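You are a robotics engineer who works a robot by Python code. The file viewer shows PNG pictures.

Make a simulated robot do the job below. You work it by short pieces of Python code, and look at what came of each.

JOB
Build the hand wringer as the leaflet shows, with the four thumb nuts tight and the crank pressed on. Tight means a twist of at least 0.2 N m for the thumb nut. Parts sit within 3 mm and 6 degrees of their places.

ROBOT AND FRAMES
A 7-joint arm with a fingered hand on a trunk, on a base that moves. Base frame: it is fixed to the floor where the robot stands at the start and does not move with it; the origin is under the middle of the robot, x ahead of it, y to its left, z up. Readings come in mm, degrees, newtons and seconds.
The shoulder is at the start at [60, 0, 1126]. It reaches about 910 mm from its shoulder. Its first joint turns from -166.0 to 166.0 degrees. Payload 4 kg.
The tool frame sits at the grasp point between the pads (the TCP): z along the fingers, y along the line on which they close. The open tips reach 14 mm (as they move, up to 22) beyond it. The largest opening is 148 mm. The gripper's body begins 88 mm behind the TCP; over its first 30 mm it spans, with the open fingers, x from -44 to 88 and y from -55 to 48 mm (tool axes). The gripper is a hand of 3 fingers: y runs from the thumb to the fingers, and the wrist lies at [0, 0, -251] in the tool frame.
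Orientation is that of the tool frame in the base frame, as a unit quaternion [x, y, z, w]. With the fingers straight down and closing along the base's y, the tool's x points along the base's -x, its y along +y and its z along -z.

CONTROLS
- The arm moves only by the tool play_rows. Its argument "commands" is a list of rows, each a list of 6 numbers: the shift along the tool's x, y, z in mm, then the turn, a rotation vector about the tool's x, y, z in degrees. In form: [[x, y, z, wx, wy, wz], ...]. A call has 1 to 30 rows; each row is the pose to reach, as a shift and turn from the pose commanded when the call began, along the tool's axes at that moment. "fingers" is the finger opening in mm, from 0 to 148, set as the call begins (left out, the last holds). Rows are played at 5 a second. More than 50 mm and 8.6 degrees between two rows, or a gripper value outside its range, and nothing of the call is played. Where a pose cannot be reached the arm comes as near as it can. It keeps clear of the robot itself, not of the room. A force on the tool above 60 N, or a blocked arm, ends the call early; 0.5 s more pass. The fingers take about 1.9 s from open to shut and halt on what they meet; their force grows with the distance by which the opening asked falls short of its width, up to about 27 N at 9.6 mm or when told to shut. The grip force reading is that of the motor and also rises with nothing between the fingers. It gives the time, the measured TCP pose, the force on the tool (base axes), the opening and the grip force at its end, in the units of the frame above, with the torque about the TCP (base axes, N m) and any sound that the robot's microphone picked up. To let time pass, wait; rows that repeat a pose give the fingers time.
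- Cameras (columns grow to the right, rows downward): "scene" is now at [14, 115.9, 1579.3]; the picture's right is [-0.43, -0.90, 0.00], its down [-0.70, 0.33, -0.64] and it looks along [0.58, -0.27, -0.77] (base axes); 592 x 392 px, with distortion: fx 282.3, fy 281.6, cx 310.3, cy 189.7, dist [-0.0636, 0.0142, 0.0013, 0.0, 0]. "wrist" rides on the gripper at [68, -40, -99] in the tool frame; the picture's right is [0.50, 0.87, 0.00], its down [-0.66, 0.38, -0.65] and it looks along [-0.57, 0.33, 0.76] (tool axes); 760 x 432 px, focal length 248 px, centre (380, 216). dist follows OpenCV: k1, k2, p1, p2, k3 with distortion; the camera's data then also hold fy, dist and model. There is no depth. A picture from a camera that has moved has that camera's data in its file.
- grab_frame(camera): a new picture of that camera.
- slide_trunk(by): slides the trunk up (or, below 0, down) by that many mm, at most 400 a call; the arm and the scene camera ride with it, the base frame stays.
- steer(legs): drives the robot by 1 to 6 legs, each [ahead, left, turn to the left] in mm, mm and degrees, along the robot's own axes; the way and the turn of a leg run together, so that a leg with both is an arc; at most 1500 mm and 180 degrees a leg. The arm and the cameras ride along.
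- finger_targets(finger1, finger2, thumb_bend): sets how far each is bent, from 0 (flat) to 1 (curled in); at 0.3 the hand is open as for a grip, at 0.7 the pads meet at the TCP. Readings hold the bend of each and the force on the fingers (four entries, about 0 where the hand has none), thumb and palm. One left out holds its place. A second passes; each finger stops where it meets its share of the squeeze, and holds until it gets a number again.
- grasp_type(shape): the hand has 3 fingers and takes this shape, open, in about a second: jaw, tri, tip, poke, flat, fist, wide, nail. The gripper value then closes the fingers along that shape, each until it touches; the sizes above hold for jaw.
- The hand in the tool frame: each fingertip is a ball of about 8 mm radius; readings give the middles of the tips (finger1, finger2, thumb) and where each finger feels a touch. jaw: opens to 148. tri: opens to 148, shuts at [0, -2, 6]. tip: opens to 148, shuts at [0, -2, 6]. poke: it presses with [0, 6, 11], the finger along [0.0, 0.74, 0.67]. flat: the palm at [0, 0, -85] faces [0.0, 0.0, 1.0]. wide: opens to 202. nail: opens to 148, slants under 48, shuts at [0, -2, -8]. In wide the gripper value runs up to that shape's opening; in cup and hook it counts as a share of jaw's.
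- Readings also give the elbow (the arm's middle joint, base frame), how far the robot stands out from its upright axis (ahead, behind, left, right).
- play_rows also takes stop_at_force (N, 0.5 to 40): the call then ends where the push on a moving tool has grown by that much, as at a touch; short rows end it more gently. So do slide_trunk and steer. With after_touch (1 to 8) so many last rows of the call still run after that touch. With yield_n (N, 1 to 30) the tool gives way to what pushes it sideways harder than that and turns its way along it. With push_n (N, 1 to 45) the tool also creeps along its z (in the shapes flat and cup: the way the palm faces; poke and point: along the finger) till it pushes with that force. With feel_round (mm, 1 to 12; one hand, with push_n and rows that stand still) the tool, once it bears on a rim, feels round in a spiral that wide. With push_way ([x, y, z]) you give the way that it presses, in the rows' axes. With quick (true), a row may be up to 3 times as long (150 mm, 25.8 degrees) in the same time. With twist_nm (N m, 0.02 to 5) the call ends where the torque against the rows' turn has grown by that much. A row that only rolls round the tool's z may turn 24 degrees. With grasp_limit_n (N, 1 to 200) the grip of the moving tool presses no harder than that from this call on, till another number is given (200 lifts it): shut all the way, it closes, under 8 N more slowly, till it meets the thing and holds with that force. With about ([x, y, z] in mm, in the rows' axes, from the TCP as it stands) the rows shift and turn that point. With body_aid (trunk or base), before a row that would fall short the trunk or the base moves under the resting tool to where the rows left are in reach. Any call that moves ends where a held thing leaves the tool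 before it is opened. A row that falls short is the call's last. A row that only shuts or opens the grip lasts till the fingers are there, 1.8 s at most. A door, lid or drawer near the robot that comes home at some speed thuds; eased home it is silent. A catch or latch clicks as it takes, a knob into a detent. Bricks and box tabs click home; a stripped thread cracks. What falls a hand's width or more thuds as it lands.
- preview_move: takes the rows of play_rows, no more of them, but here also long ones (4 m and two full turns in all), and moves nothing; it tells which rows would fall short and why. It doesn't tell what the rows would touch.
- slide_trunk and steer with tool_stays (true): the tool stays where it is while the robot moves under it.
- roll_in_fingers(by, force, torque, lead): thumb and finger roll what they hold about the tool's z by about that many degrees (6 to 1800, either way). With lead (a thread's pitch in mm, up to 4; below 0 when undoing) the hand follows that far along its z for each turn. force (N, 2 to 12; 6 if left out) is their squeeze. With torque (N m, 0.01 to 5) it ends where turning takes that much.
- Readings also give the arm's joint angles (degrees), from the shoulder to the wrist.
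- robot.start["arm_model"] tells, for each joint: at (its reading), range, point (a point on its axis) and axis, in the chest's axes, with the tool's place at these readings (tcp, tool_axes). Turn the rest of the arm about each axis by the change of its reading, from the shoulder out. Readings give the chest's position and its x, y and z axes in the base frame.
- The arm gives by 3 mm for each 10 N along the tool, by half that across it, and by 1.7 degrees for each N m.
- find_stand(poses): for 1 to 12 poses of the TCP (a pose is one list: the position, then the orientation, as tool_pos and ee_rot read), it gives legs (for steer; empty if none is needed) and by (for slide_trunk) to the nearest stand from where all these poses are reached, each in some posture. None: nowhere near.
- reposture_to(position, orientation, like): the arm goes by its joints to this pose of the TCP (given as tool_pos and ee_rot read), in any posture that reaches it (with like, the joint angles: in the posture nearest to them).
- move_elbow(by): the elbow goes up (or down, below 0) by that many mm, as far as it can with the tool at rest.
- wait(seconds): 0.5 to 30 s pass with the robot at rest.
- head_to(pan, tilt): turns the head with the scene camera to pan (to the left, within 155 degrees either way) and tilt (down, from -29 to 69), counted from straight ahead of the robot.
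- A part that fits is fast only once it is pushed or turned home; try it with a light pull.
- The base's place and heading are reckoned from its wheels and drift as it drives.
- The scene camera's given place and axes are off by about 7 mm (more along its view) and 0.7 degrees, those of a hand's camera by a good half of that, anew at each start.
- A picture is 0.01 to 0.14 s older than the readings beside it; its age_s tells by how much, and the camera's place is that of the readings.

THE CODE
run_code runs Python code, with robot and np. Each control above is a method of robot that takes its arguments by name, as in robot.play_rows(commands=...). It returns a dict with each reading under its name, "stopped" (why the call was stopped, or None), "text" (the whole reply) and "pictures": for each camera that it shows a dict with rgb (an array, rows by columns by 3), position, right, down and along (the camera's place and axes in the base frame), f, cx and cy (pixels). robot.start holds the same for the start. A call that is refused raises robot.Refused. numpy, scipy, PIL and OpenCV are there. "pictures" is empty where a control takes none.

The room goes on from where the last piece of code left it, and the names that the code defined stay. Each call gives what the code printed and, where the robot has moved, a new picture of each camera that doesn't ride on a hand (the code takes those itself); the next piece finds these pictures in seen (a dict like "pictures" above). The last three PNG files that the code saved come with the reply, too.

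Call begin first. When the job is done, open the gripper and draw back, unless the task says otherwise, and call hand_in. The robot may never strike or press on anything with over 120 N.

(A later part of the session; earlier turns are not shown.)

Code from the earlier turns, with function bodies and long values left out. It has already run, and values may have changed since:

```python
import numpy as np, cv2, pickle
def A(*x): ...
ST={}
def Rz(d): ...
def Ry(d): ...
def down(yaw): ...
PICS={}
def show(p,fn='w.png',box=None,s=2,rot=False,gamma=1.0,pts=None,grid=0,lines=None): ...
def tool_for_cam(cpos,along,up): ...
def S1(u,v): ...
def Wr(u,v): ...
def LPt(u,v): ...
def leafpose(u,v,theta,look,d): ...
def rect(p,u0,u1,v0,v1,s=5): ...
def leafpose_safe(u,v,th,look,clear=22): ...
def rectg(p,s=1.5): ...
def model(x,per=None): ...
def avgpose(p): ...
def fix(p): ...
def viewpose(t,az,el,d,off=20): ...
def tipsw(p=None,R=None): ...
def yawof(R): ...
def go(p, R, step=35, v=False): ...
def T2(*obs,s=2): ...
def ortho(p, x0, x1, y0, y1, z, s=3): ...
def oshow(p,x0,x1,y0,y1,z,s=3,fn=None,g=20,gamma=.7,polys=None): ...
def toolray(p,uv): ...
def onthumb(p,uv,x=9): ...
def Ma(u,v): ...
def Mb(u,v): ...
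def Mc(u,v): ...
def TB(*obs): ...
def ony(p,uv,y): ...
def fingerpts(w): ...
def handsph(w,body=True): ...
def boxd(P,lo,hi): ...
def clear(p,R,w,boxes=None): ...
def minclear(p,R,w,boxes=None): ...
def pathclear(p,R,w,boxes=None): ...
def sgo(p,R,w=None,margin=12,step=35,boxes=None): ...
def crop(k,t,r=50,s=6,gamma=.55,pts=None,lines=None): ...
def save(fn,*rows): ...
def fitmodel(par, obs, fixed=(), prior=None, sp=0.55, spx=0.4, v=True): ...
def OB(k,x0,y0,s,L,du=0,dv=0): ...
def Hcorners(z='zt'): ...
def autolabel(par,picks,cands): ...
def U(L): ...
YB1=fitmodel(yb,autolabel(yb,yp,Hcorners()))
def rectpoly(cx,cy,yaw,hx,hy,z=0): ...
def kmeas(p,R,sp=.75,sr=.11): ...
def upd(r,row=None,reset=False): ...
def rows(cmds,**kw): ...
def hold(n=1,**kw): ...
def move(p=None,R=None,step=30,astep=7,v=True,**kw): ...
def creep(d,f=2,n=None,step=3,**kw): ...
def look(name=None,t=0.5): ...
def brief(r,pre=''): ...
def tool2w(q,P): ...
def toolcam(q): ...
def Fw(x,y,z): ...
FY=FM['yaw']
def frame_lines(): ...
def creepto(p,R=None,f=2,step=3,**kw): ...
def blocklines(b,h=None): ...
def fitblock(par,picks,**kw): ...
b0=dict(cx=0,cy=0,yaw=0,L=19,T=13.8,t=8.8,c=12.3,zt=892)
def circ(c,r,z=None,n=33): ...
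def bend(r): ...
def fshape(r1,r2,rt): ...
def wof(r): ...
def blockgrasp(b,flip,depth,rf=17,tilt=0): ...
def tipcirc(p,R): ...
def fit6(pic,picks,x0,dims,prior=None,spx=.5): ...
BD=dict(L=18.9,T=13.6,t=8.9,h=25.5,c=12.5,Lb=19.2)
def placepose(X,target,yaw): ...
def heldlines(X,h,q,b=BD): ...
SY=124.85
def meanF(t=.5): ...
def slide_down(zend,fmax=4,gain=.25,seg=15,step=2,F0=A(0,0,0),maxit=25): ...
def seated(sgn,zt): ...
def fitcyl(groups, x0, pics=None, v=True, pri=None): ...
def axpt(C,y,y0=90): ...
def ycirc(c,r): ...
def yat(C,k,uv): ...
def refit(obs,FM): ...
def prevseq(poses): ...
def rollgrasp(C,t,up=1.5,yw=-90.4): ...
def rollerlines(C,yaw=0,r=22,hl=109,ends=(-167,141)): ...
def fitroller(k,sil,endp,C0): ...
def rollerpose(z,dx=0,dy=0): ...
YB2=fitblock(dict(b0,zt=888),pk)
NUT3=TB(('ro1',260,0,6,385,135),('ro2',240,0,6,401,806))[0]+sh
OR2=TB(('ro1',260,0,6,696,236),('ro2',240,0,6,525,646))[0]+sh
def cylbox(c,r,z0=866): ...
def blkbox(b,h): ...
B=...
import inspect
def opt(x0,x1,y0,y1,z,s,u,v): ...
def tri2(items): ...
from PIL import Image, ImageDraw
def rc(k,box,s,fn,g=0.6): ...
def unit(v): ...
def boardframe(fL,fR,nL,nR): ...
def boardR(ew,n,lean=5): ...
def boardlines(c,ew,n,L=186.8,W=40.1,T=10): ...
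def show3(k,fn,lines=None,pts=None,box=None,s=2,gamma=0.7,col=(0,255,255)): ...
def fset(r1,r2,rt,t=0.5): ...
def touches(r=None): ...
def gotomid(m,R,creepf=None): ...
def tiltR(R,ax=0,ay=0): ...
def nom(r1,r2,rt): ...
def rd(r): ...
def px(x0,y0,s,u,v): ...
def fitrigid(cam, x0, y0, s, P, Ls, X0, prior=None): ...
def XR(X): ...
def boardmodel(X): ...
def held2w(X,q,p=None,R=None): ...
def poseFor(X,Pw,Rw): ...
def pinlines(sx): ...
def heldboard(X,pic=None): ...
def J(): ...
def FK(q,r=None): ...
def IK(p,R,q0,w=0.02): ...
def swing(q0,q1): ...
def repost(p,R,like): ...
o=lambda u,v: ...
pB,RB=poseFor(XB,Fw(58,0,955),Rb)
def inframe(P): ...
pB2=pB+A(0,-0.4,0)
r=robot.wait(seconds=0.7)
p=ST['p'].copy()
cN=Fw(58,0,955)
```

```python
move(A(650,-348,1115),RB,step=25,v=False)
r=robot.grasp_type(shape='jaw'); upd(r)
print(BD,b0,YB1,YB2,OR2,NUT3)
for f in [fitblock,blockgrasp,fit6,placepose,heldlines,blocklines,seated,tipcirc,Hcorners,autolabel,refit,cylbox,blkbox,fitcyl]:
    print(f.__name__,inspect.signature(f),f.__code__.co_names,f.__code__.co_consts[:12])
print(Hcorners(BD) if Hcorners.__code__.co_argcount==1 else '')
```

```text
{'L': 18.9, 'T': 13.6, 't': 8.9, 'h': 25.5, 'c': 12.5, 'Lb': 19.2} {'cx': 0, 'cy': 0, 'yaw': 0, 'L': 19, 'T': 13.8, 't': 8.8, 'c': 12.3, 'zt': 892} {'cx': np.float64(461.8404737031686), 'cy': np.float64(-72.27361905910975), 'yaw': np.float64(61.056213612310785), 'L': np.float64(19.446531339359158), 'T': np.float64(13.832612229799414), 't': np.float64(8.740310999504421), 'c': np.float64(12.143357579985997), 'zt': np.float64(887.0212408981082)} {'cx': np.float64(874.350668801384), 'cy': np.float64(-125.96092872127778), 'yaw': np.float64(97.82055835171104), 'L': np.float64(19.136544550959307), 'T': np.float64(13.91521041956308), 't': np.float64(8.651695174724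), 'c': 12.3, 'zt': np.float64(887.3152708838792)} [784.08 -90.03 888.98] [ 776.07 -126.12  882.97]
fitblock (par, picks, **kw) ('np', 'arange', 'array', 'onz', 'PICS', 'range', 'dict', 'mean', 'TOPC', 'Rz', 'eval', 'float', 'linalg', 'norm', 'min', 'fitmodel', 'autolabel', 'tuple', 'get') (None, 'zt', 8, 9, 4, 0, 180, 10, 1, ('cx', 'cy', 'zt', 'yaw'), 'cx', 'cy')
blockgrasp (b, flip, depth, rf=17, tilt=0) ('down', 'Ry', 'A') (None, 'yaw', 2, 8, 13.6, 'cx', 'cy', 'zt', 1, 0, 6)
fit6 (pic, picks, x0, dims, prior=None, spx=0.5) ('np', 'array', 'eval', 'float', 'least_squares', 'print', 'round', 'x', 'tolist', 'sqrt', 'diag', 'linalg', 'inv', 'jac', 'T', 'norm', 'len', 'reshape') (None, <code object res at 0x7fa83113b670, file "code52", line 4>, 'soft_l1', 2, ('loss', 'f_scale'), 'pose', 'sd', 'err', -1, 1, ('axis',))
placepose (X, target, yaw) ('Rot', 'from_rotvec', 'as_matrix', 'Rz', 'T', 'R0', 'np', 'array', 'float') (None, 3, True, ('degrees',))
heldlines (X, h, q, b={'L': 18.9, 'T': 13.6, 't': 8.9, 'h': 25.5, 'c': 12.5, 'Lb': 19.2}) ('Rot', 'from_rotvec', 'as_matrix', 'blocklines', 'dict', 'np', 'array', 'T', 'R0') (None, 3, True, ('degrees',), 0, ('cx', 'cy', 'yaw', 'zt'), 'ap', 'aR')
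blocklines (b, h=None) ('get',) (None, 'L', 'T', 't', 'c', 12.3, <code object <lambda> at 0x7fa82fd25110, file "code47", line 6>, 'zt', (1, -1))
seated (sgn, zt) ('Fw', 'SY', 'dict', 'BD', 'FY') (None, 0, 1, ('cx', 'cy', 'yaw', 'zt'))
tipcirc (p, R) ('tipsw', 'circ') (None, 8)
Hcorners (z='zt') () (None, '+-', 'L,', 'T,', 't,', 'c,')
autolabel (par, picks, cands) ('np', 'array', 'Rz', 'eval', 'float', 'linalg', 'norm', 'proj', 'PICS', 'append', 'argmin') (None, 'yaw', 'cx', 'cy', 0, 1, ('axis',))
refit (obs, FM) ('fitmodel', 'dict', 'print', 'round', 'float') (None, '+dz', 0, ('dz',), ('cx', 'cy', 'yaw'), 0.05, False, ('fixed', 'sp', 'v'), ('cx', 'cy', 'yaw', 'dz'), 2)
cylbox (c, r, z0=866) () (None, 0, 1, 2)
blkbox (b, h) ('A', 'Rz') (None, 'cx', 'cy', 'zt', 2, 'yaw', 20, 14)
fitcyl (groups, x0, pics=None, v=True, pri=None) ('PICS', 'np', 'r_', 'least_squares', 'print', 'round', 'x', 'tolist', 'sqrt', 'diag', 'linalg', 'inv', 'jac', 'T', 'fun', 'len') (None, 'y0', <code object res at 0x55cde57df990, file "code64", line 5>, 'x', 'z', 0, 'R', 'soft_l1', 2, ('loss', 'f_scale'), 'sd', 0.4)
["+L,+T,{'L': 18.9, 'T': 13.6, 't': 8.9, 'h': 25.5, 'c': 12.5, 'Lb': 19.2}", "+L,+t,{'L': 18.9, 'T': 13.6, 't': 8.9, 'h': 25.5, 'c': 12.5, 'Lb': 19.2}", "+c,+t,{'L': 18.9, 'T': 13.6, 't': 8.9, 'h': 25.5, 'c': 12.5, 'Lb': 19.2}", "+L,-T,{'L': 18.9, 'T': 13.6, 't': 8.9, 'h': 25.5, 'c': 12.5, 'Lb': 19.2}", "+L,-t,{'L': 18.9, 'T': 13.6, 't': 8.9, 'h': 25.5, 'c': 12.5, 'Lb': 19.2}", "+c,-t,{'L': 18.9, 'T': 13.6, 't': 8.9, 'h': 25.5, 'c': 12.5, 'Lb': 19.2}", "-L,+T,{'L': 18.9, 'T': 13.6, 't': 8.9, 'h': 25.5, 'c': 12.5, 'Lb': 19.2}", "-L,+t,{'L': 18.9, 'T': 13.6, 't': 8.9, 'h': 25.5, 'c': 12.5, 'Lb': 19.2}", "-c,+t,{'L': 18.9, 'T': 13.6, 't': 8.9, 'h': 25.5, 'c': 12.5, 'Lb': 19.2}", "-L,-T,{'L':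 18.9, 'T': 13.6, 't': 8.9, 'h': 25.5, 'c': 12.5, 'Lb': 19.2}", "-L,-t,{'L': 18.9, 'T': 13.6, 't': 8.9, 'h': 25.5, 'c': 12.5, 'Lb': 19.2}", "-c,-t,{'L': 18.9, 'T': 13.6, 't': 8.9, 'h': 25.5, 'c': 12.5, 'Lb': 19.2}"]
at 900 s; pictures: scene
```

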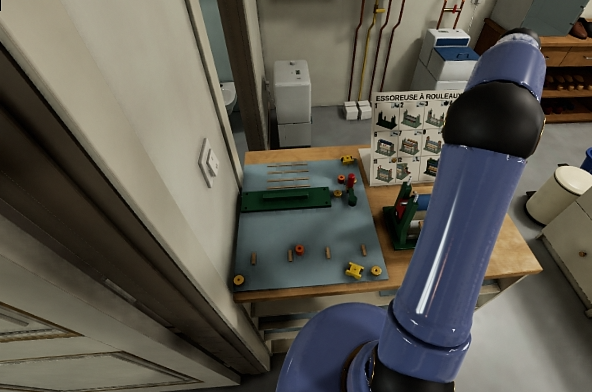

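```python
BX=dict(B); BX.pop('blue',None)
sgo(A(620,-200,1110),down(-200),148,boxes=BX); J()
sgo(A(580,-80,1040),down(-150),148,boxes=BX); J()
sgo(A(490,-70,975),down(-119),148,boxes=BX); J()
look('y0')
pg,Rg=blockgrasp(YB1,-180,4,rf=18,tilt=0); print(pg,yawof(Rg))
fset(24,24,37.5)
move(pg+A(0,0,45),Rg,v=False); J()
look('y1')
c=A(YB1['cx'],YB1['cy'],882)
save('a.png',[crop('y0',c,45,7,lines=blocklines(YB1,20)),crop('y1',c,70,4.5,lines=blocklines(YB1,20))])
```

```text
joints [-37.  46. -89.  95.  47.  86.  54.] turn [130.0, -260.0] elbow [ 412.   52. 1355.]
joints [-63.  39. -86. 115.  43.  68.  19.] turn [180.0, -220.0] elbow [ 329.  107. 1383.]
joints [-74.  28. -86. 137.  40.  48. -11.] turn [210.0, -190.0] elbow [ 277.   75. 1420.]
[472.87 -78.37 890.02] -118.94378638768923
tips [[24.7, 14.1, 9.1], [-25.7, 14.6, 8.9], [-0.2, -38.9, 6.2]] F [0.0, 0.0, 0.1, 0.1, 0.0, 0.0] [-0.2, 0.3, 0.1]
joints [-66.  29. -76. 142.  47.  40. -19.] turn [220.0, -190.0] elbow [ 300.   74. 1414.]
y0 origin 302 87 s 7
y1 origin 297 74 s 4.5
at 915 s; pictures: scene, a.png
```

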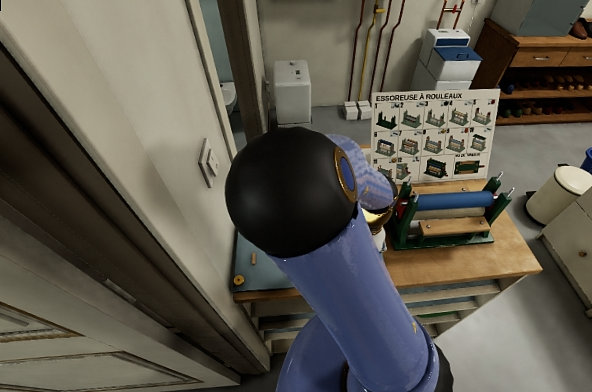

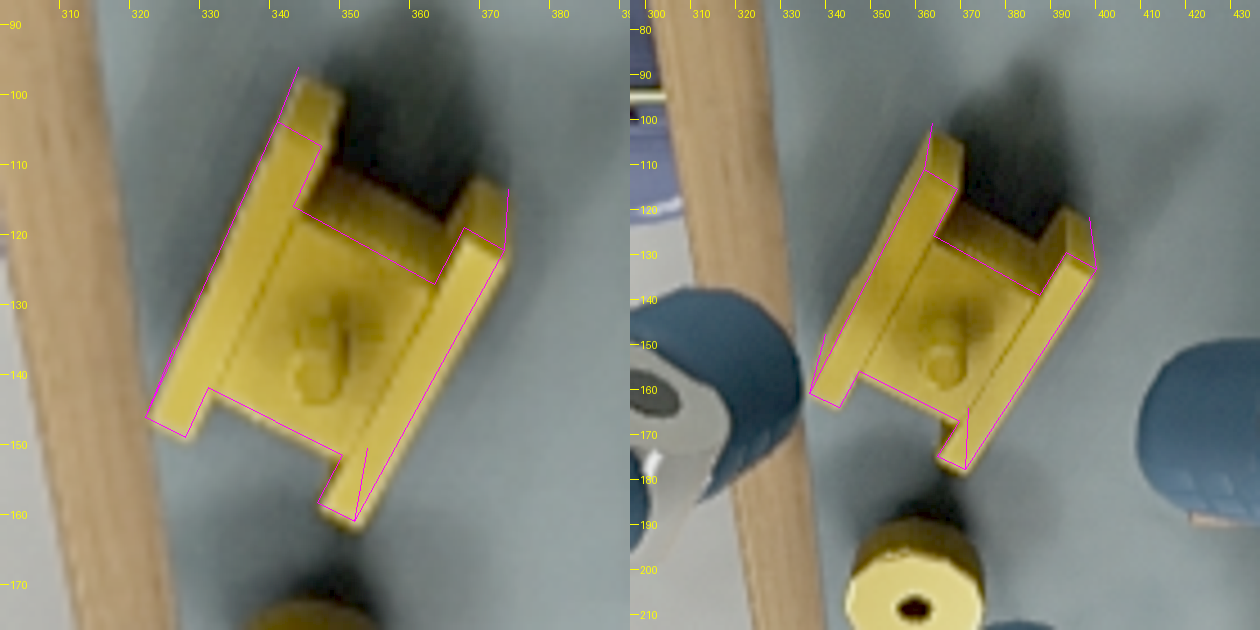

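```python
r=robot.move_elbow(by=60); upd(r); J(); print(r['fingertips'])
pg,Rg=blockgrasp(dict(YB1,cx=462.0,cy=-72.5),-180,6.5,rf=18,tilt=0); print(pg)
move(pg+A(0,0,25),Rg,v=False); print(ST['p']-pg,ST['mp']-pg); J()
creepto(pg,Rg,2.5,2); rd(ST['r'])
if not ST['r']['stopped']:
    fset(10,10,28,0.7); touches()
look('g1'); show3('g1','a.png',None,None,box=(280,80,480,260),s=5)
```

```text
joints [-28.  11. -32. 142.  11.  29.  16.] turn None elbow [ 290.  -40. 1450.]
[[20.7, 12.0, 6.1], [-20.5, 11.8, 5.6], [0.4, -38.0, 5.8]]
[473.03 -78.6  887.52]
[-0.07 -0.31 24.97] [-0.43 -2.   24.78]
joints [-25.  15. -29. 143.  17.  25.  10.] turn [210.0, -260.0] elbow [ 310.  -35. 1445.]
None [472.1 -79.1 887.9] [[20.7, 12.0, 6.1], [-20.5, 11.8, 5.6], [0.4, -38.0, 5.8]] [0.1, 0.1, 0.0, 0.0, 0.0, 0.0] [0.1, 1.1, 0.3]
[]
tips [[12.1, 12.3, 8.2], [-12.6, 9.9, 9.0], [0.1, -27.1, 5.2]] F [5.9, 5.6, 0.0, 0.1, 11.8, 0.0] [-0.2, 0.6, 0.6]
['touch: [[12.0, 5.9, 7.3], [-12.9, 4.8, 8.1], [0.4, -22.7, 4.6]]']
at 922 s; pictures: scene, a.png
```

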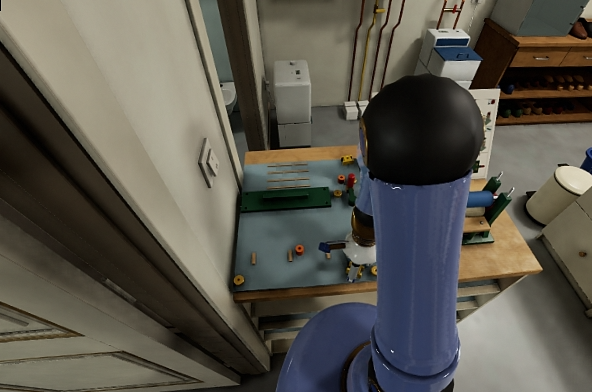

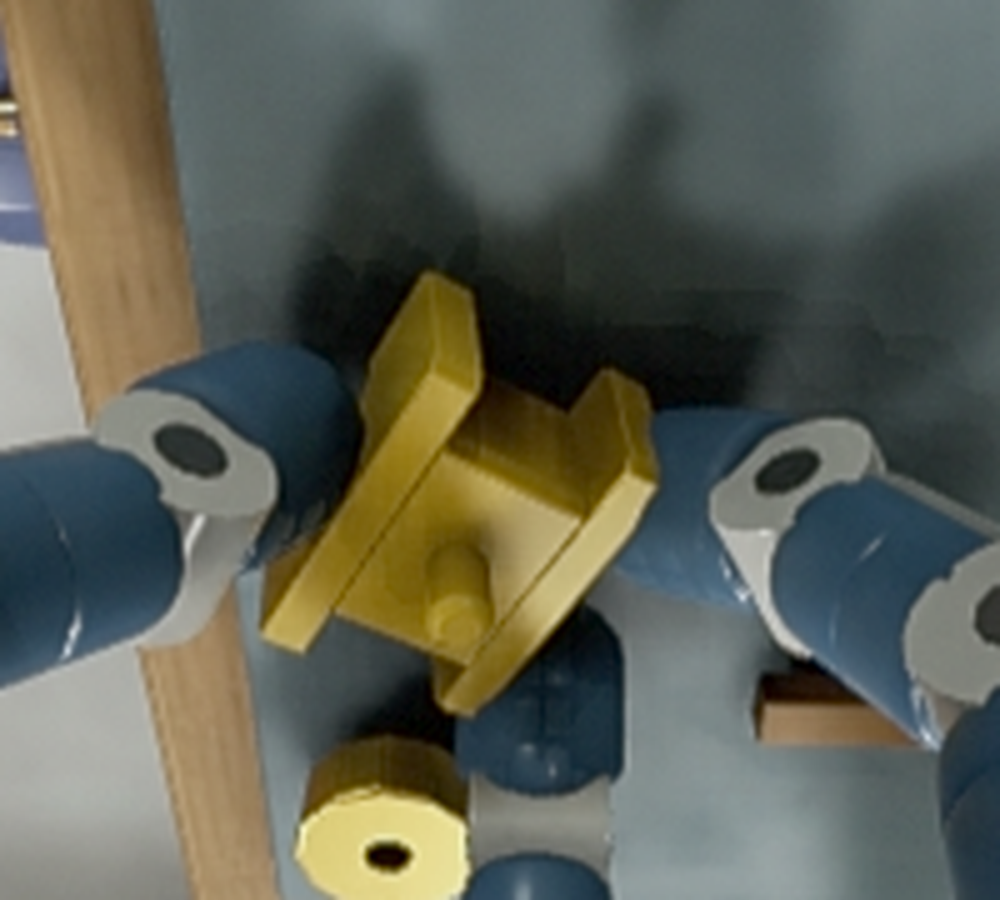

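```python
move(ST['p']+A(0,0,10),Rg,step=4,v=False); rd(ST['r'])
move(ST['p']+A(50,0,70),Rg,step=15,v=False); rd(ST['r']); J()
look('g2'); show3('g2','a.png',None,None,box=(310,100,450,240),s=9)
```

```text
None [471.3 -80.3 898.4] [[11.3, 12.0, 8.6], [-12.6, 9.9, 9.0], [0.1, -27.1, 5.2]] [6.0, 5.5, 0.0, 0.0, 11.6, 0.0] [0.3, 0.4, 0.7]
['touch: [[11.3, 6.7, 7.8], [-13.1, 4.9, 8.2], [-0.3, -22.2, 5.1]]']
None [522.4 -80.1 968.6] [[11.3, 12.0, 8.6], [-12.6, 9.9, 9.0], [0.1, -27.1, 5.2]] [5.9, 5.5, 0.1, 0.1, 11.4, 0.0] [0.6, -0.4, -0.1]
['touch: [[12.3, 5.4, 7.2], [-13.4, 5.2, 8.5], [-1.1, -22.0, 5.6]]']
joints [-28.  12. -32. 131.  10.  39.  17.] turn [210.0, -200.0] elbow [ 294.  -42. 1449.]
at 925 s; pictures: scene, a.png
```

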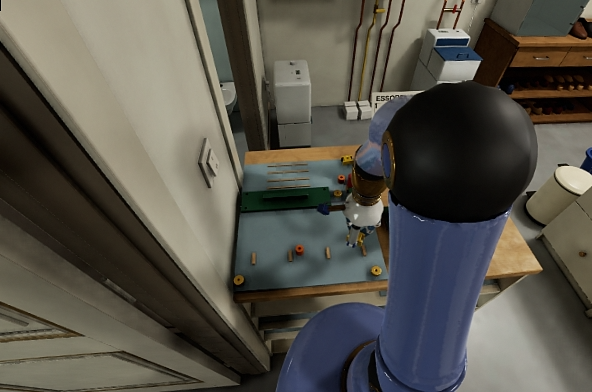

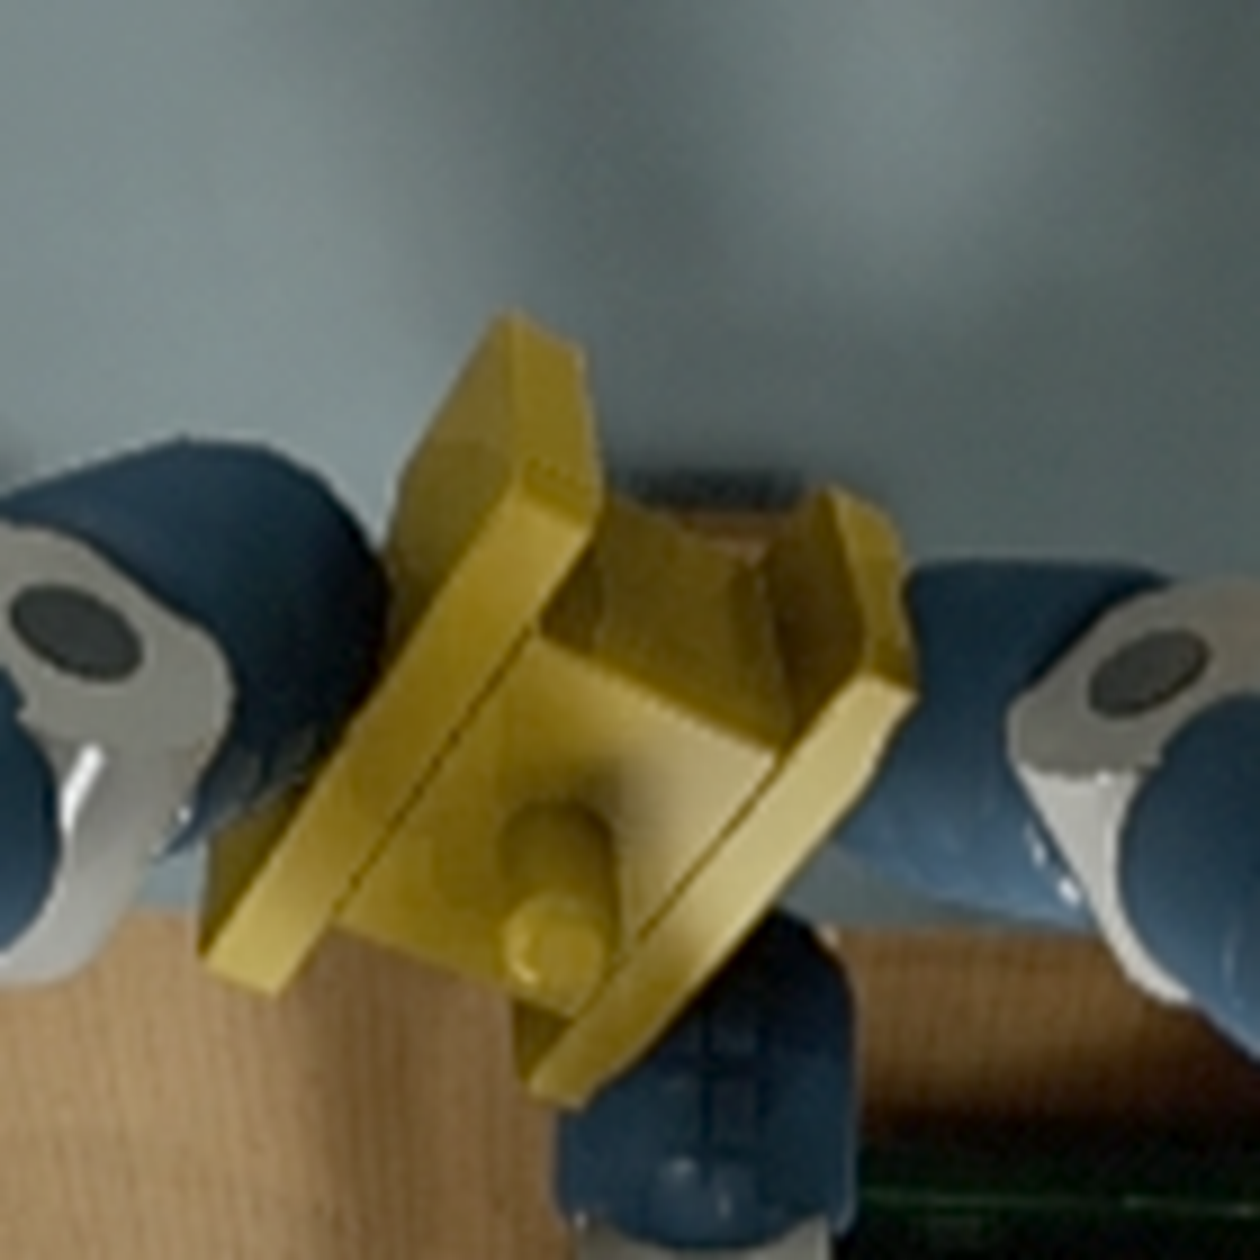

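```python
cam=toolcam(PICS['g2'])
def ypicks(d,L=19,T=13.7,t=8.8,c=12.3,h=20):
    return [(eval('('+k+')',dict(L=L,T=T,t=t,c=c,h=h)),v) for k,v in d.items()]
d={'-L,-T,0':(526,482),'-L,-t,0':(592,525),'-L,t,0':(864,668),'-L,T,0':(915,692),'L,-T,0':(202,964),'L,-t,0':(275,997),'L,t,0':(530,1088),'L,T,0':(580,1109),'-c,-t,0':(535,633),'-c,t,0':(778,755),'c,-t,0':(333,921),'c,t,0':(572,1018),'-L,-T,-h':(511,311),'-L,t,-h':(832,485)}
XY=fitrigid(cam,310,100,9,ypicks(d),[],A(0,-8,3,-4,0,0))
def ylines(f,L=19,T=13.7,t=8.8,c=12.3,h=20):
    top=[(L,T),(L,t),(c,t),(c,-t),(L,-t),(L,-T),(-L,-T),(-L,-t),(-c,-t),(-c,t),(-L,t),(-L,T),(L,T)]
    out=[[f((x,y,0)) for x,y in top]]
    out+=[[f((x,y,0)),f((x,y,-h))] for x,y in top[:-1] if abs(x)==L]
    out.append([f((3*np.cos(a),3*np.sin(a),10)) for a in np.linspace(0,6.283,13)])
    return out
show3(cam,'a.png',ylines(lambda q:XY[:3]+XR(XY)@A(*q)),None,box=(310,100,450,240),s=8,col=(255,0,255))
```

```text
X [ 0.98 -7.18 -1.07 -4.31  0.17 -2.12] 
res [-1.14  0.52  0.36  0.36 -0.39 -0.12  1.57  1.2   0.58 -0.3   0.45 -0.78 -0.99 -0.18  0.49  0.28 -0.39 -1.3   1.62 -0.46 -0.6  -0.22  0.18  0.38
 -0.26  0.35 -1.51  0.22]
sd [0.22 0.13 0.38 0.42 0.37 0.21]
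at 925 s; pictures: a.png
```

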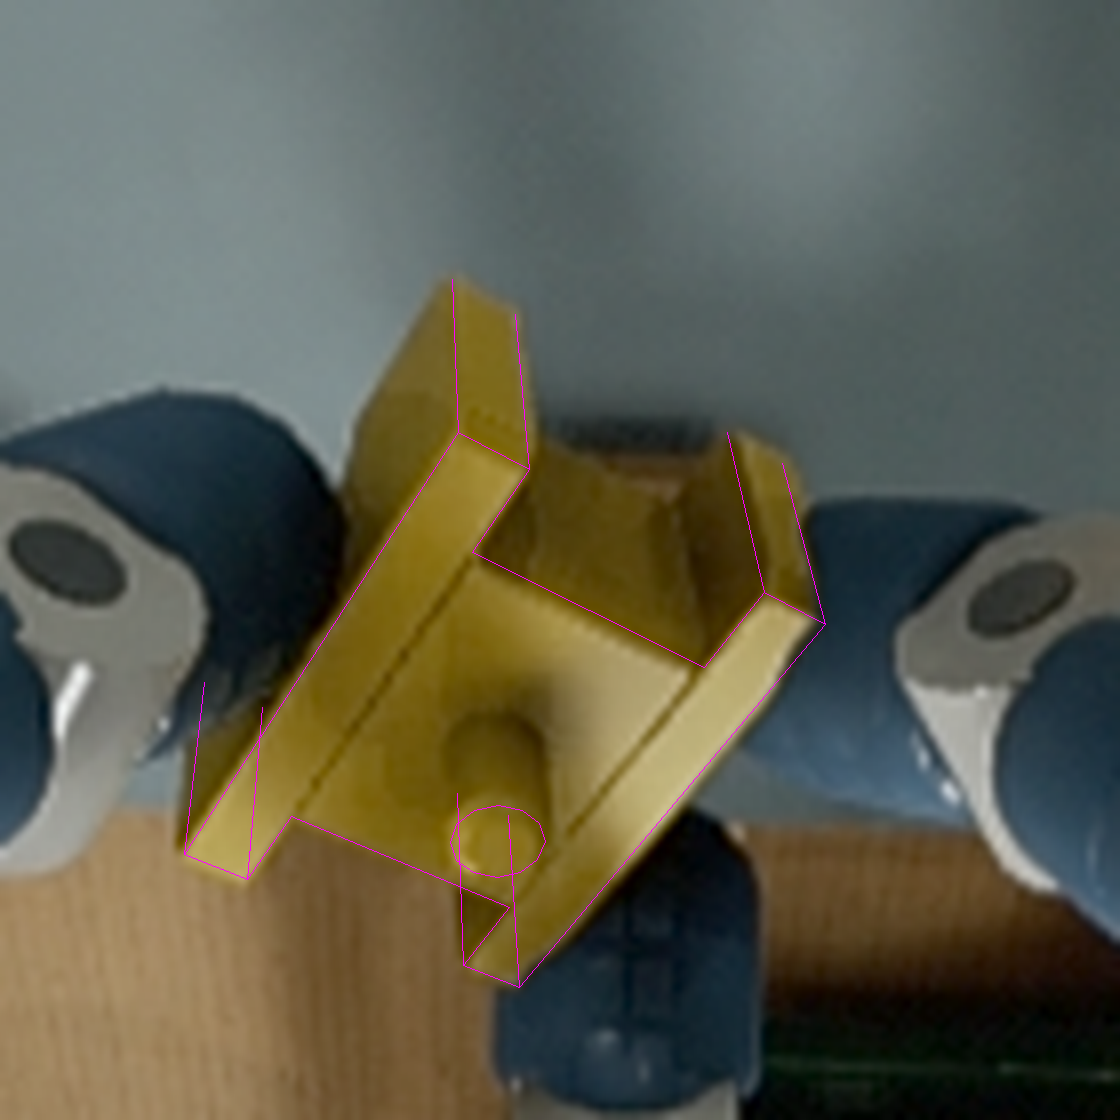

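```python
pY,RY=poseFor(XY,Fw(0,SY,1005),Rz(FY-180)); print(pY,RY[:,2],yawof(RY))
move(A(590,-110,1060),down(-150),step=25,v=False); J()
move(A(595,-170,1100),RY,step=25,v=False); J()
move(pY+A(0,0,90),RY,step=20,v=False); J()
move(pY+A(0,0,65),RY,step=10,v=False); print(ST['p']-pY,ST['mp']-pY)
creepto(pY+A(0,0,50),RY,3,3); print(ST['p']-pY,ST['mp']-pY); rd(ST['r'])
look('g3')
def heldy(X,k): 
    p=PICS[k]; return ylines(lambda q: held2w(X,q,p['ap'],p['aR']))
show3('g3','a.png',frame_lines()+heldy(XY,'g3'),None,box=(290,60,490,260),s=6,col=(255,0,255))
```

```text
[ 590.46 -231.73 1006.61] [-0.   -0.08 -1.  ] -178.89713301370634
joints [-28.  14. -38. 110.  10.  60.  46.] turn [180.0, -220.0] elbow [ 303.  -39. 1445.]
joints [-27.  14. -46. 104.   6.  65.  69.] turn [150.0, -250.0] elbow [ 305.  -38. 1448.]
joints [-18.  18. -46. 101.   9.  65.  59.] turn [160.0, -240.0] elbow [ 325.  -55. 1439.]
[ 0.12  0.17 64.86] [ 0.44  0.63 64.49]
[ 0.13  0.22 49.93] [ 0.54  0.93 49.69]
None [ 591.  -230.8 1056.3] [[11.3, 12.0, 8.6], [-12.6, 9.9, 9.0], [0.1, -27.1, 5.2]] [5.7, 5.5, 0.1, 0.0, 11.2, 0.0] [0.6, -0.7, 0.5]
['touch: [[11.8, 7.1, 7.6], [-13.0, 6.1, 8.4], [-0.2, -21.4, 4.9]]']
at 932 s; pictures: scene, a.png
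```

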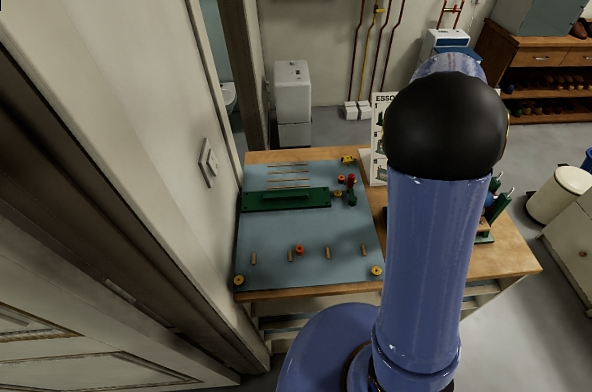

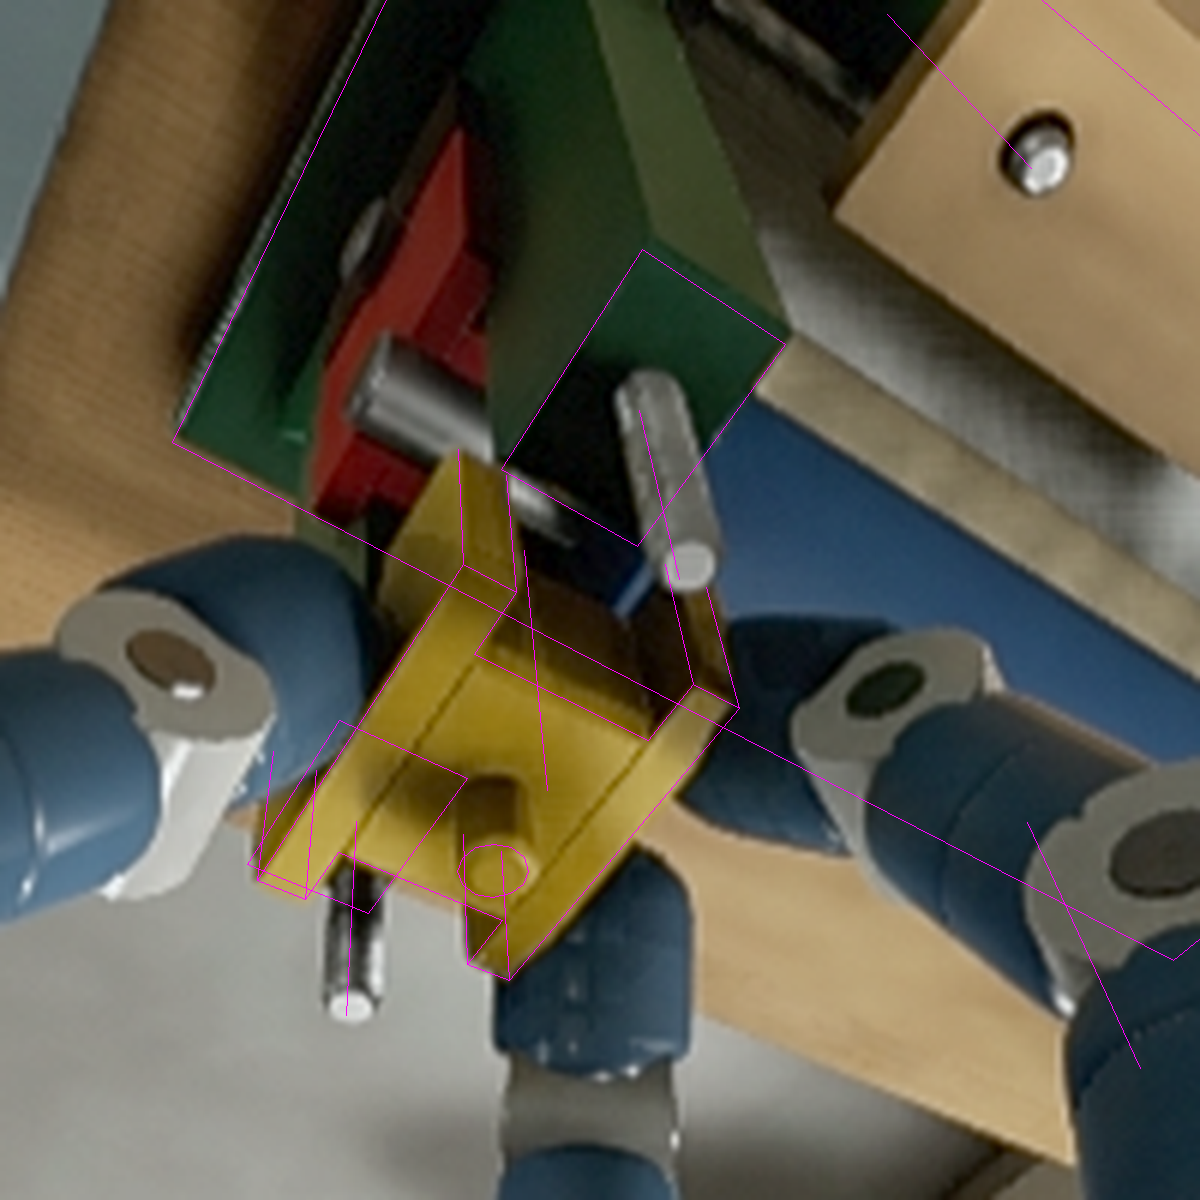

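```python
move(pY+A(0.6,0,49),RY,v=False)
slide_down(1023.5)
rd(ST['r']); print(ST['p']-pY)
look('g4'); show3('g4','a.png',None,None,box=(290,60,490,260),s=5)
```

```text
z 1055.8 [ 590.72 -231.67] F [ 0.52  0.24 -0.31]
  z 1048.8 [ 591.  -230.7] F [ 0.27 -0.04  0.38]
  z 1048.6 [ 591.1 -230.9] F [0.33 0.38 1.43]
  z 1048.3 [ 591.05 -231.46] F [0.1  0.1  0.74]
  z 1046.9 [ 590.43 -231.11] F [0.15 1.15 2.18]
  z 1046.6 [ 589.82 -230.92] F [0.07 0.16 2.47]
  z 1046.5 [ 589.83 -231.21] F [-0.22  0.03  2.36]
  z 1046.3 [ 589.81 -230.88] F [0.27 0.1  2.  ]
  z 1046.4 [ 589.55 -229.92] F [ 0.37 -0.27  2.34]
  z 1046.6 [ 589.63 -229.71] F [-0.1  -0.08  2.38]
  z 1046.4 [ 589.6  -229.44] F [-0.04  0.21  2.62]
  z 1047.6 [ 590.  -229.7] F [-0.14 -0.48  2.64]
  z 1046.7 [ 589.85 -229.7 ] F [0.31 0.25 2.53]
  z 1046.6 [ 589.9  -230.14] F [0.24 0.07 2.48]
  z 1046.8 [ 590.3 -230.2] F [0.17 0.36 1.72]
  z 1046.7 [ 590.3 -230. ] F [ 0.   -0.08  2.5 ]
  z 1046.1 [ 590.67 -230.58] F [ 0.17 -0.02  2.39]
  z 1045.8 [ 590.61 -230.23] F [ 0.25 -0.23  2.44]
  z 1046.4 [ 590.72 -230.02] F [-0.16 -0.41  2.85]
  z 1046.3 [ 590.32 -229.86] F [0.3  0.06 2.45]
  z 1046.2 [ 590.67 -229.6 ] F [0.1  0.12 3.02]
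  z 1045.3 [ 589.31 -229.4 ] F [ 0.12 -0.6   3.13]
  z 1045.0 [ 589.7 -229.4] F [-0.07  0.39  2.85]
  z 1044.9 [ 589.56 -229.2 ] F [0.13 0.05 2.98]
  z 1044.8 [ 589.37 -229.4 ] F [ 0.28 -0.09  3.17]
stopped in row 3: the force on the tool changed by as much as was asked; the commanded pose now lies on the row's line, as far along as the tool got [ 589.3 -229.4 1045.8] [[9.3, 12.6, 6.6], [-10.5, 10.5, 7.4], [0.1, -26.3, 3.6]] [5.8, 5.5, 0.0, 0.1, 11.2, 0.1] [0.6, -0.6, 3.0]
['touch: [[10.2, 5.7, 6.3], [-11.1, 5.9, 7.8], [-0.5, -22.0, 5.3]]']
[-1.25  2.38 38.3 ]
at 974 s; pictures: scene, a.png
```

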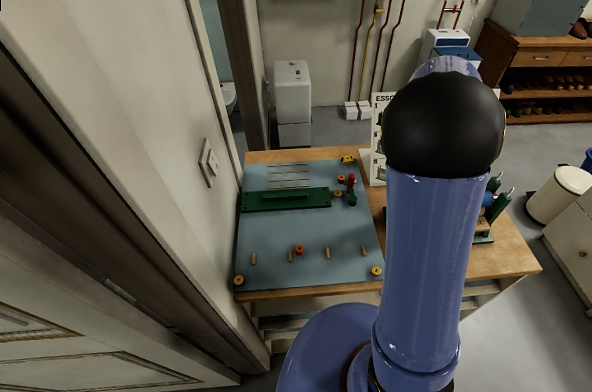

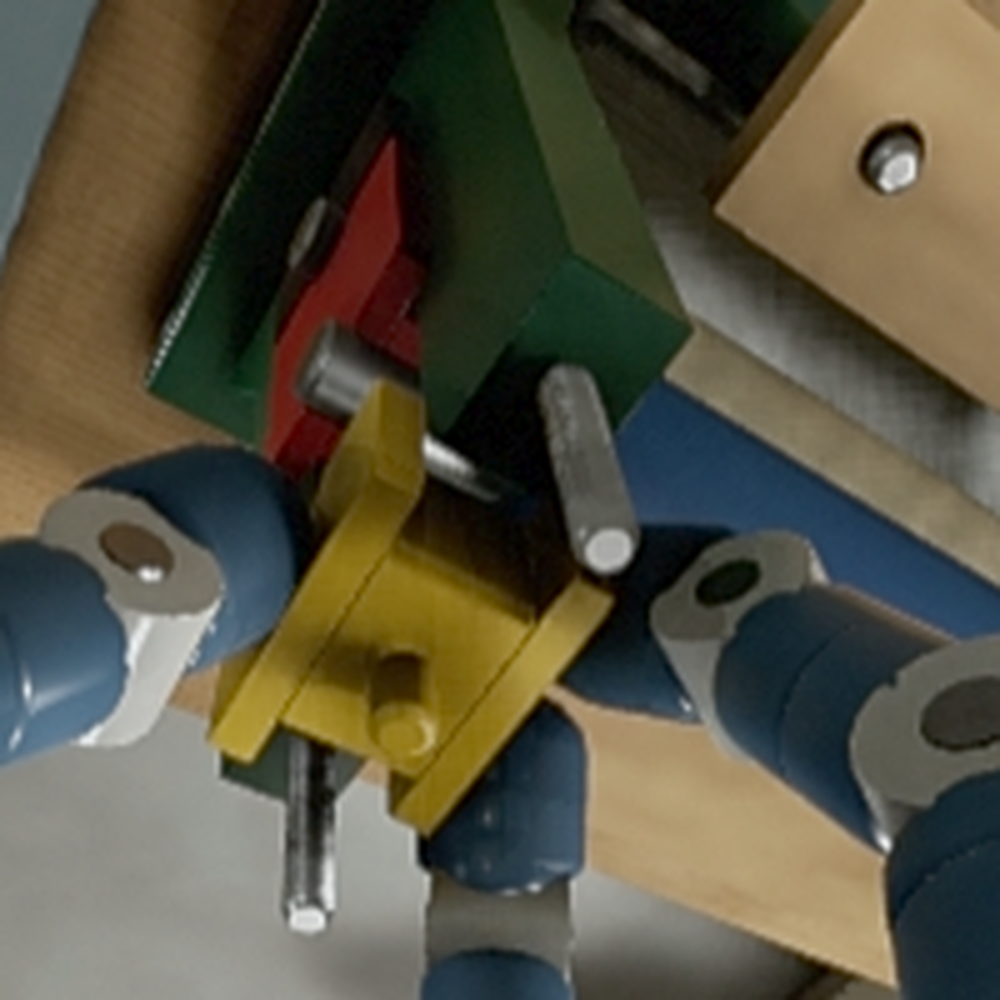

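```python
move(ST['p']+A(0,0,6),RY,step=3,v=False)
move(pY+A(0.3,0,47),RY,v=False); rd(ST['r']); print(ST['p']-pY,ST['mp']-pY)
look('g3'); show3('g3','a.png',None,None,box=(320,90,460,250),s=8,gamma=0.5)
```

```text
None [ 591.2 -231.3 1052.8] [[9.3, 12.6, 6.6], [-10.5, 10.5, 7.4], [0.1, -26.3, 3.6]] [5.5, 5.2, 0.0, 0.0, 10.7, 0.0] [0.7, 0.2, -0.2]
['touch: [[10.6, 6.3, 6.8], [-10.9, 5.2, 7.8], [0.6, -21.8, 5.2]]']
[ 0.46  0.15 46.71] [ 0.74  0.43 46.19]
at 976 s; pictures: scene, a.png
```

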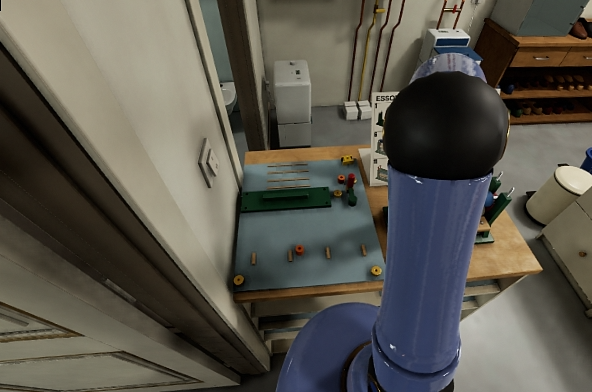

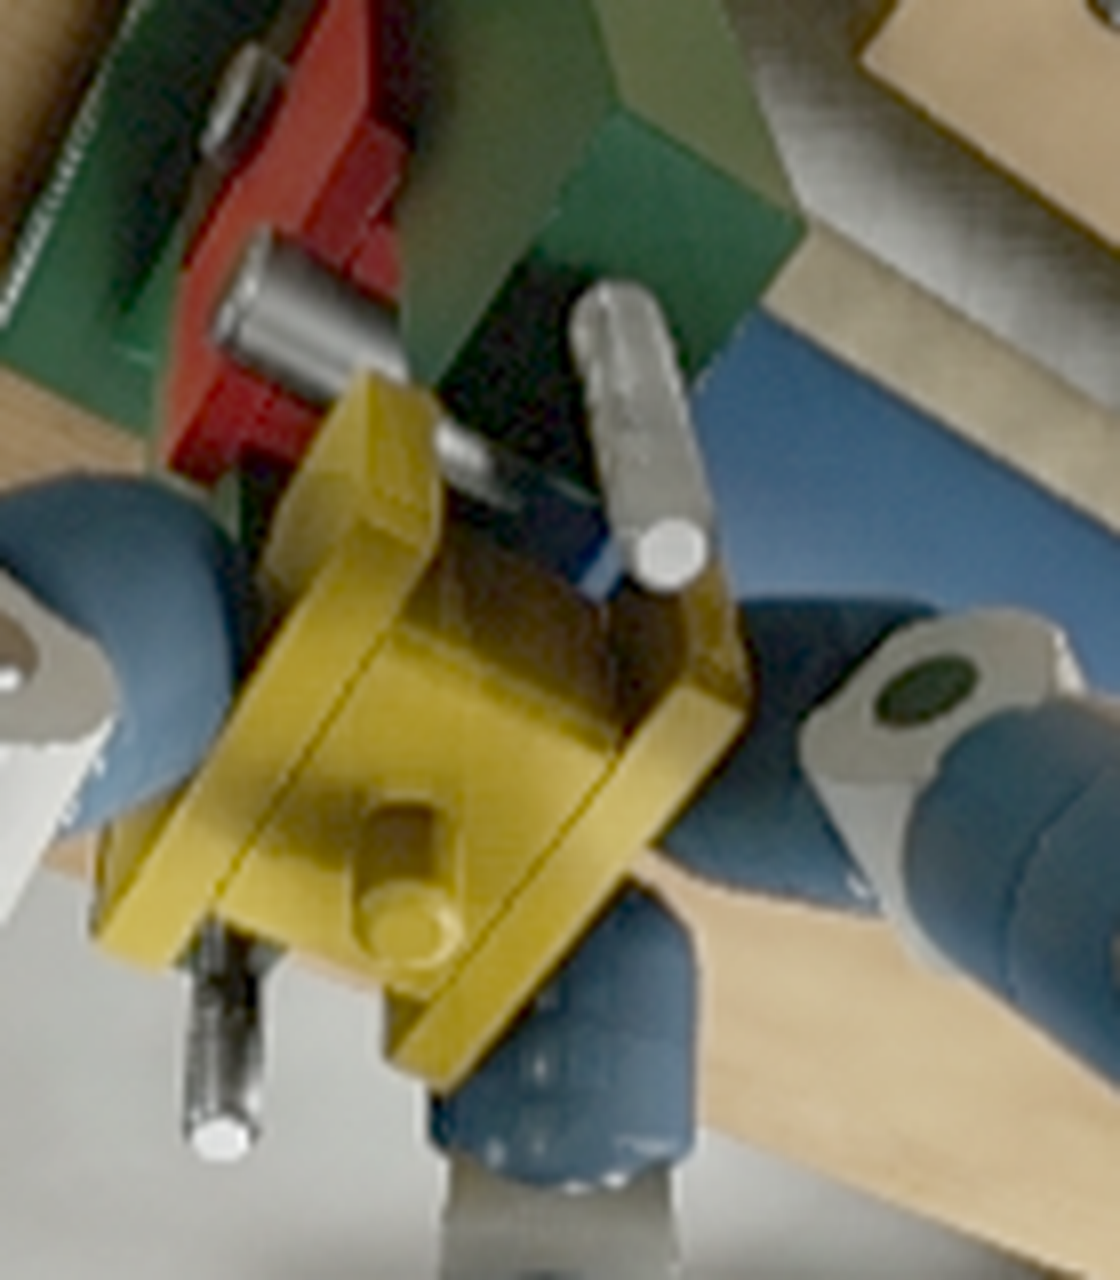

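```python
cam=toolcam(PICS['g3'])
d={'-L,-T,0':(362,515),'-L,-t,0':(428,553),'-L,t,0':(688,682),'-L,T,0':(745,710),'L,-T,0':(96,938),'L,-t,0':(166,972),'L,t,0':(391,1060),'L,T,0':(446,1092),'-c,-t,0':(388,628),'-c,t,0':(618,755),'c,-t,0':(211,905),'c,t,0':(430,1002),'-L,-T,-h':(366,368),'-L,-t,-h':(432,398)}
XY2=fitrigid(cam,320,90,8,ypicks(d),[],XY)
# frame in world, about the left slot
c0=Fw(0,SY,1028.7)
P=[((39.7,7.85,0),(622,103)),((39.7,-7.85,0),(806,230)),((27.9,0,30.1),(668,553)),((-27.9,0,30.1),(219,1136))]
Ls=[((39.7,7.85,0),(13,7.85,0),(442,393)),((39.7,-7.85,0),(13,-7.85,0),(700,385))]
XF=fitrigid(PICS['g3'],320,90,8,P,Ls,np.r_[c0,0,0,FY],prior=A(0,0,0.5,3,3,1))
print('frame offset',XF-np.r_[c0,0,0,FY])
p=PICS['g3']
for q in [(19,8.8,-20),(19,-8.8,-20),(-19,8.8,-20),(-19,-8.8,-20),(0,0,-20),(0,0,0)]:
    print(q,XR(XF).T@(held2w(XY2,q,p['ap'],p['aR'])-XF[:3]))
```

```text
X [ 0.41 -7.75  1.02 -1.44  0.18 -0.55] 
res [-0.05 -0.33  0.85 -0.35 -0.89 -0.57  0.01  0.07  0.61  0.86 -0.02 -0.07 -0.56  0.2  -0.17 -0.82 -0.96  0.93  0.46 -0.04 -0.5   0.25  0.23  0.06
  0.55 -0.43  0.41  0.26]
sd [0.22 0.12 0.37 0.44 0.38 0.22]
X [ 589.73 -224.68 1027.98   -0.03   -0.01   -1.07] 
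res [-0.42  0.26  0.74  0.27  0.25 -0.1   0.17  0.13 -0.9  -0.03  0.   -0.   -0.36 -0.08 -0.04 -0.04]
sd [0.18 0.18 0.39 0.13 0.13 0.21]
frame offset [ 0.39 -0.01 -0.72 -0.03 -0.01 -0.04]
(19, 8.8, -20) [-18.32  -9.5    6.61]
(19, -8.8, -20) [-18.82   8.07   5.73]
(-19, 8.8, -20) [19.67 -8.41  6.62]
(-19, -8.8, -20) [19.16  9.16  5.74]
(0, 0, -20) [ 0.42 -0.17  6.18]
(0, 0, 0) [ 0.38  0.83 26.15]
at 976 s; pictures: none, as the robot has not moved
```

```python
pY,RY=poseFor(XY2,A(XF[0],XF[1],1005),Rz(FY-180)); print(pY,RY[:,2],yawof(RY))
move(pY+A(0,0,48),RY,v=False); print(ST['p']-pY,ST['mp']-pY)
creepto(pY+A(0,0,34),RY,2.5,1.5); rd(ST['r']); print(ST['p']-pY,ST['mp']-pY)
look('g4'); show3('g4','a.png',None,None,box=(320,90,460,250),s=6,gamma=0.5)
```

```text
[ 590.08 -232.46 1004.17] [-0.   -0.03 -1.  ] -180.47999028633228
[ 0.24  0.15 48.12] [ 1.02  0.66 48.53]
None [ 591.2 -233.1 1038.7] [[10.0, 12.2, 7.5], [-10.5, 10.5, 7.4], [0.1, -26.3, 3.6]] [5.4, 5.2, 0.0, 0.0, 10.8, 0.0] [-0.5, -0.4, 0.7]
['touch: [[9.5, 5.7, 7.0], [-10.7, 6.0, 7.3], [0.6, -21.7, 5.8]]']
[ 0.24 -0.14 34.11] [ 1.12 -0.64 34.53]
at 980 s; pictures: scene, a.png
```

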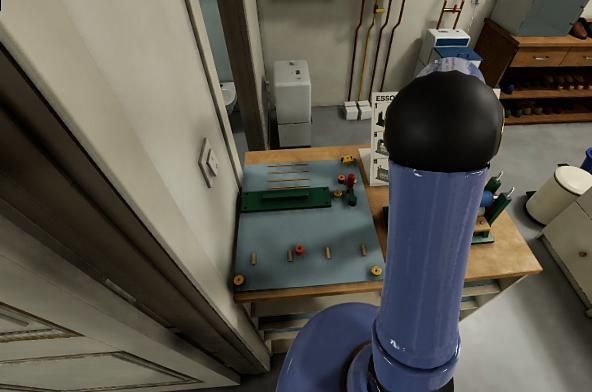

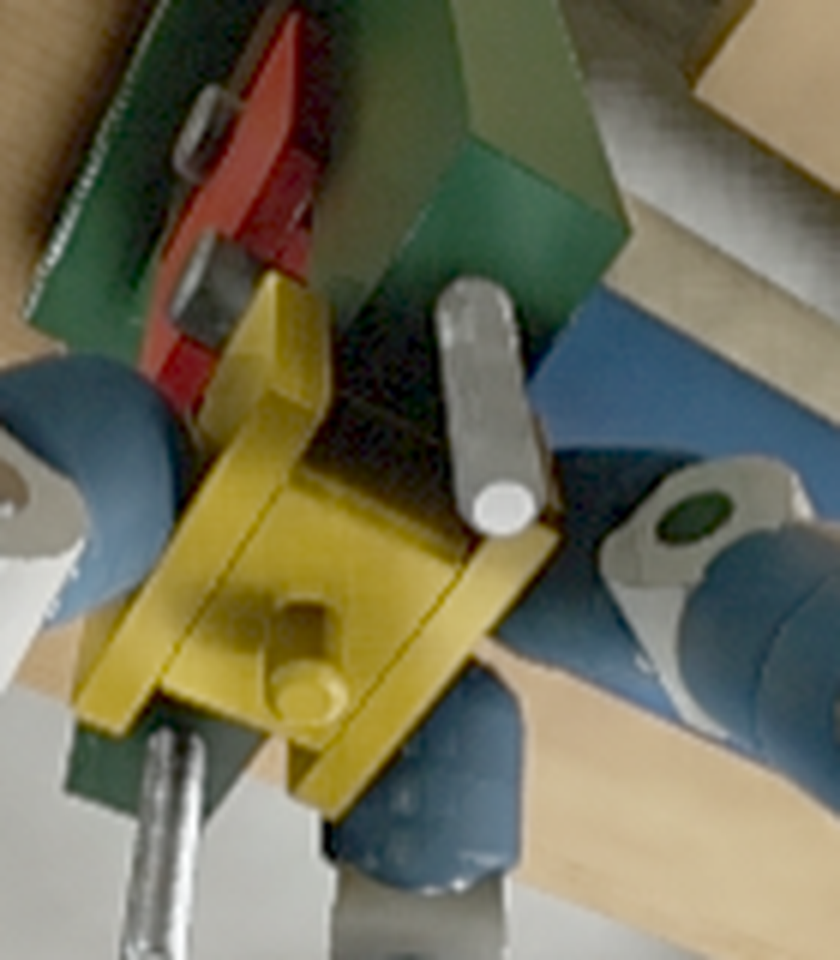

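```python
creepto(A(pY[0],pY[1],1021.5),RY,2.5,1.5); rd(ST['r']); print(ST['p']-pY)
if ST['p'][2]<1027:
    fset(22,22,33); touches()
    look('g4')
    creep([0,0,75],4,step=5); rd(ST['r'])
    look('g5')
    sl=lambda zt,sg: ylines(lambda q: Fw(q[0],sg*SY+q[1],zt+q[2]))
    im1=show3('g4',None,sl(1005,1),None,box=(320,70,460,230),s=5,gamma=0.5,col=(255,0,255)); im2=show3('g5',None,sl(1005,1),None,box=(330,70,430,184),s=7,gamma=0.5,col=(255,0,255))
    save('a.png',[im1,im2])
```

```text
None [ 591.6 -233.2 1022. ] [[9.9, 11.8, 6.4], [-10.5, 10.5, 7.4], [0.0, -28.4, 5.5]] [4.9, 6.3, 0.1, 0.0, 8.7, 0.1] [-0.5, -1.0, 1.2]
['touch: [[10.6, 5.6, 6.9], [-10.1, 7.5, 11.0], [0.3, -22.1, 4.3]]']
[ 0.27 -0.13 17.42]
tips [[19.3, 11.7, 6.0], [-19.8, 12.2, 5.9], [0.3, -33.5, 6.0]] F [0.1, 0.1, 0.0, 0.0, 0.1, 0.0] [-0.4, 0.3, -0.4]
[]
None [ 589.9 -231.3 1096.7] [[19.3, 11.7, 6.0], [-19.8, 12.2, 5.9], [0.3, -33.5, 6.0]] [0.1, 0.0, 0.0, 0.1, 0.1, 0.0] [0.9, -0.7, -0.1]
[]
Traceback (most recent call last):
  File "code152", line 9, in <module>
    save('a.png',[im1,im2])
    ~~~~^^^^^^^^^^^^^^^^^^^
  File "code29", line 19, in save
    Image.fromarray(np.vstack([np.hstack(r) for r in rows])).save(fn)
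                               ~~~~~~~~~^^^
ValueError: all the input array dimensions except for the concatenation axis must match exactly, but along dimension 0, the array at index 0 has size 800 and the array at index 1 has size 798
at 989 s; pictures: scene
```

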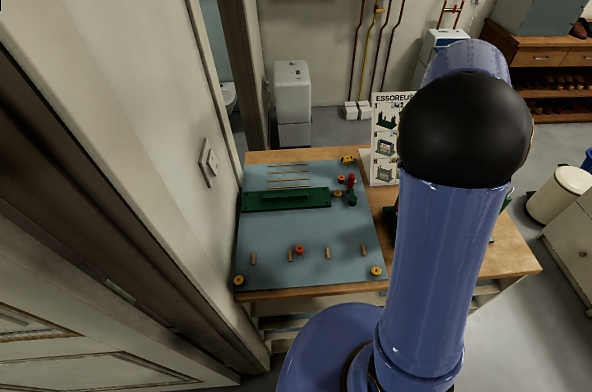

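```python
def side(fn,*ims):
    ims=[Image.fromarray(i) if isinstance(i,np.ndarray) else i for i in ims]
    o=Image.new('RGB',(sum(i.width for i in ims),max(i.height for i in ims))); x=0
    for i in ims: o.paste(i,(x,0)); x+=i.width
    o.save(fn)
side('a.png',im1,im2)
```

```text
at 989 s; pictures: a.png
```

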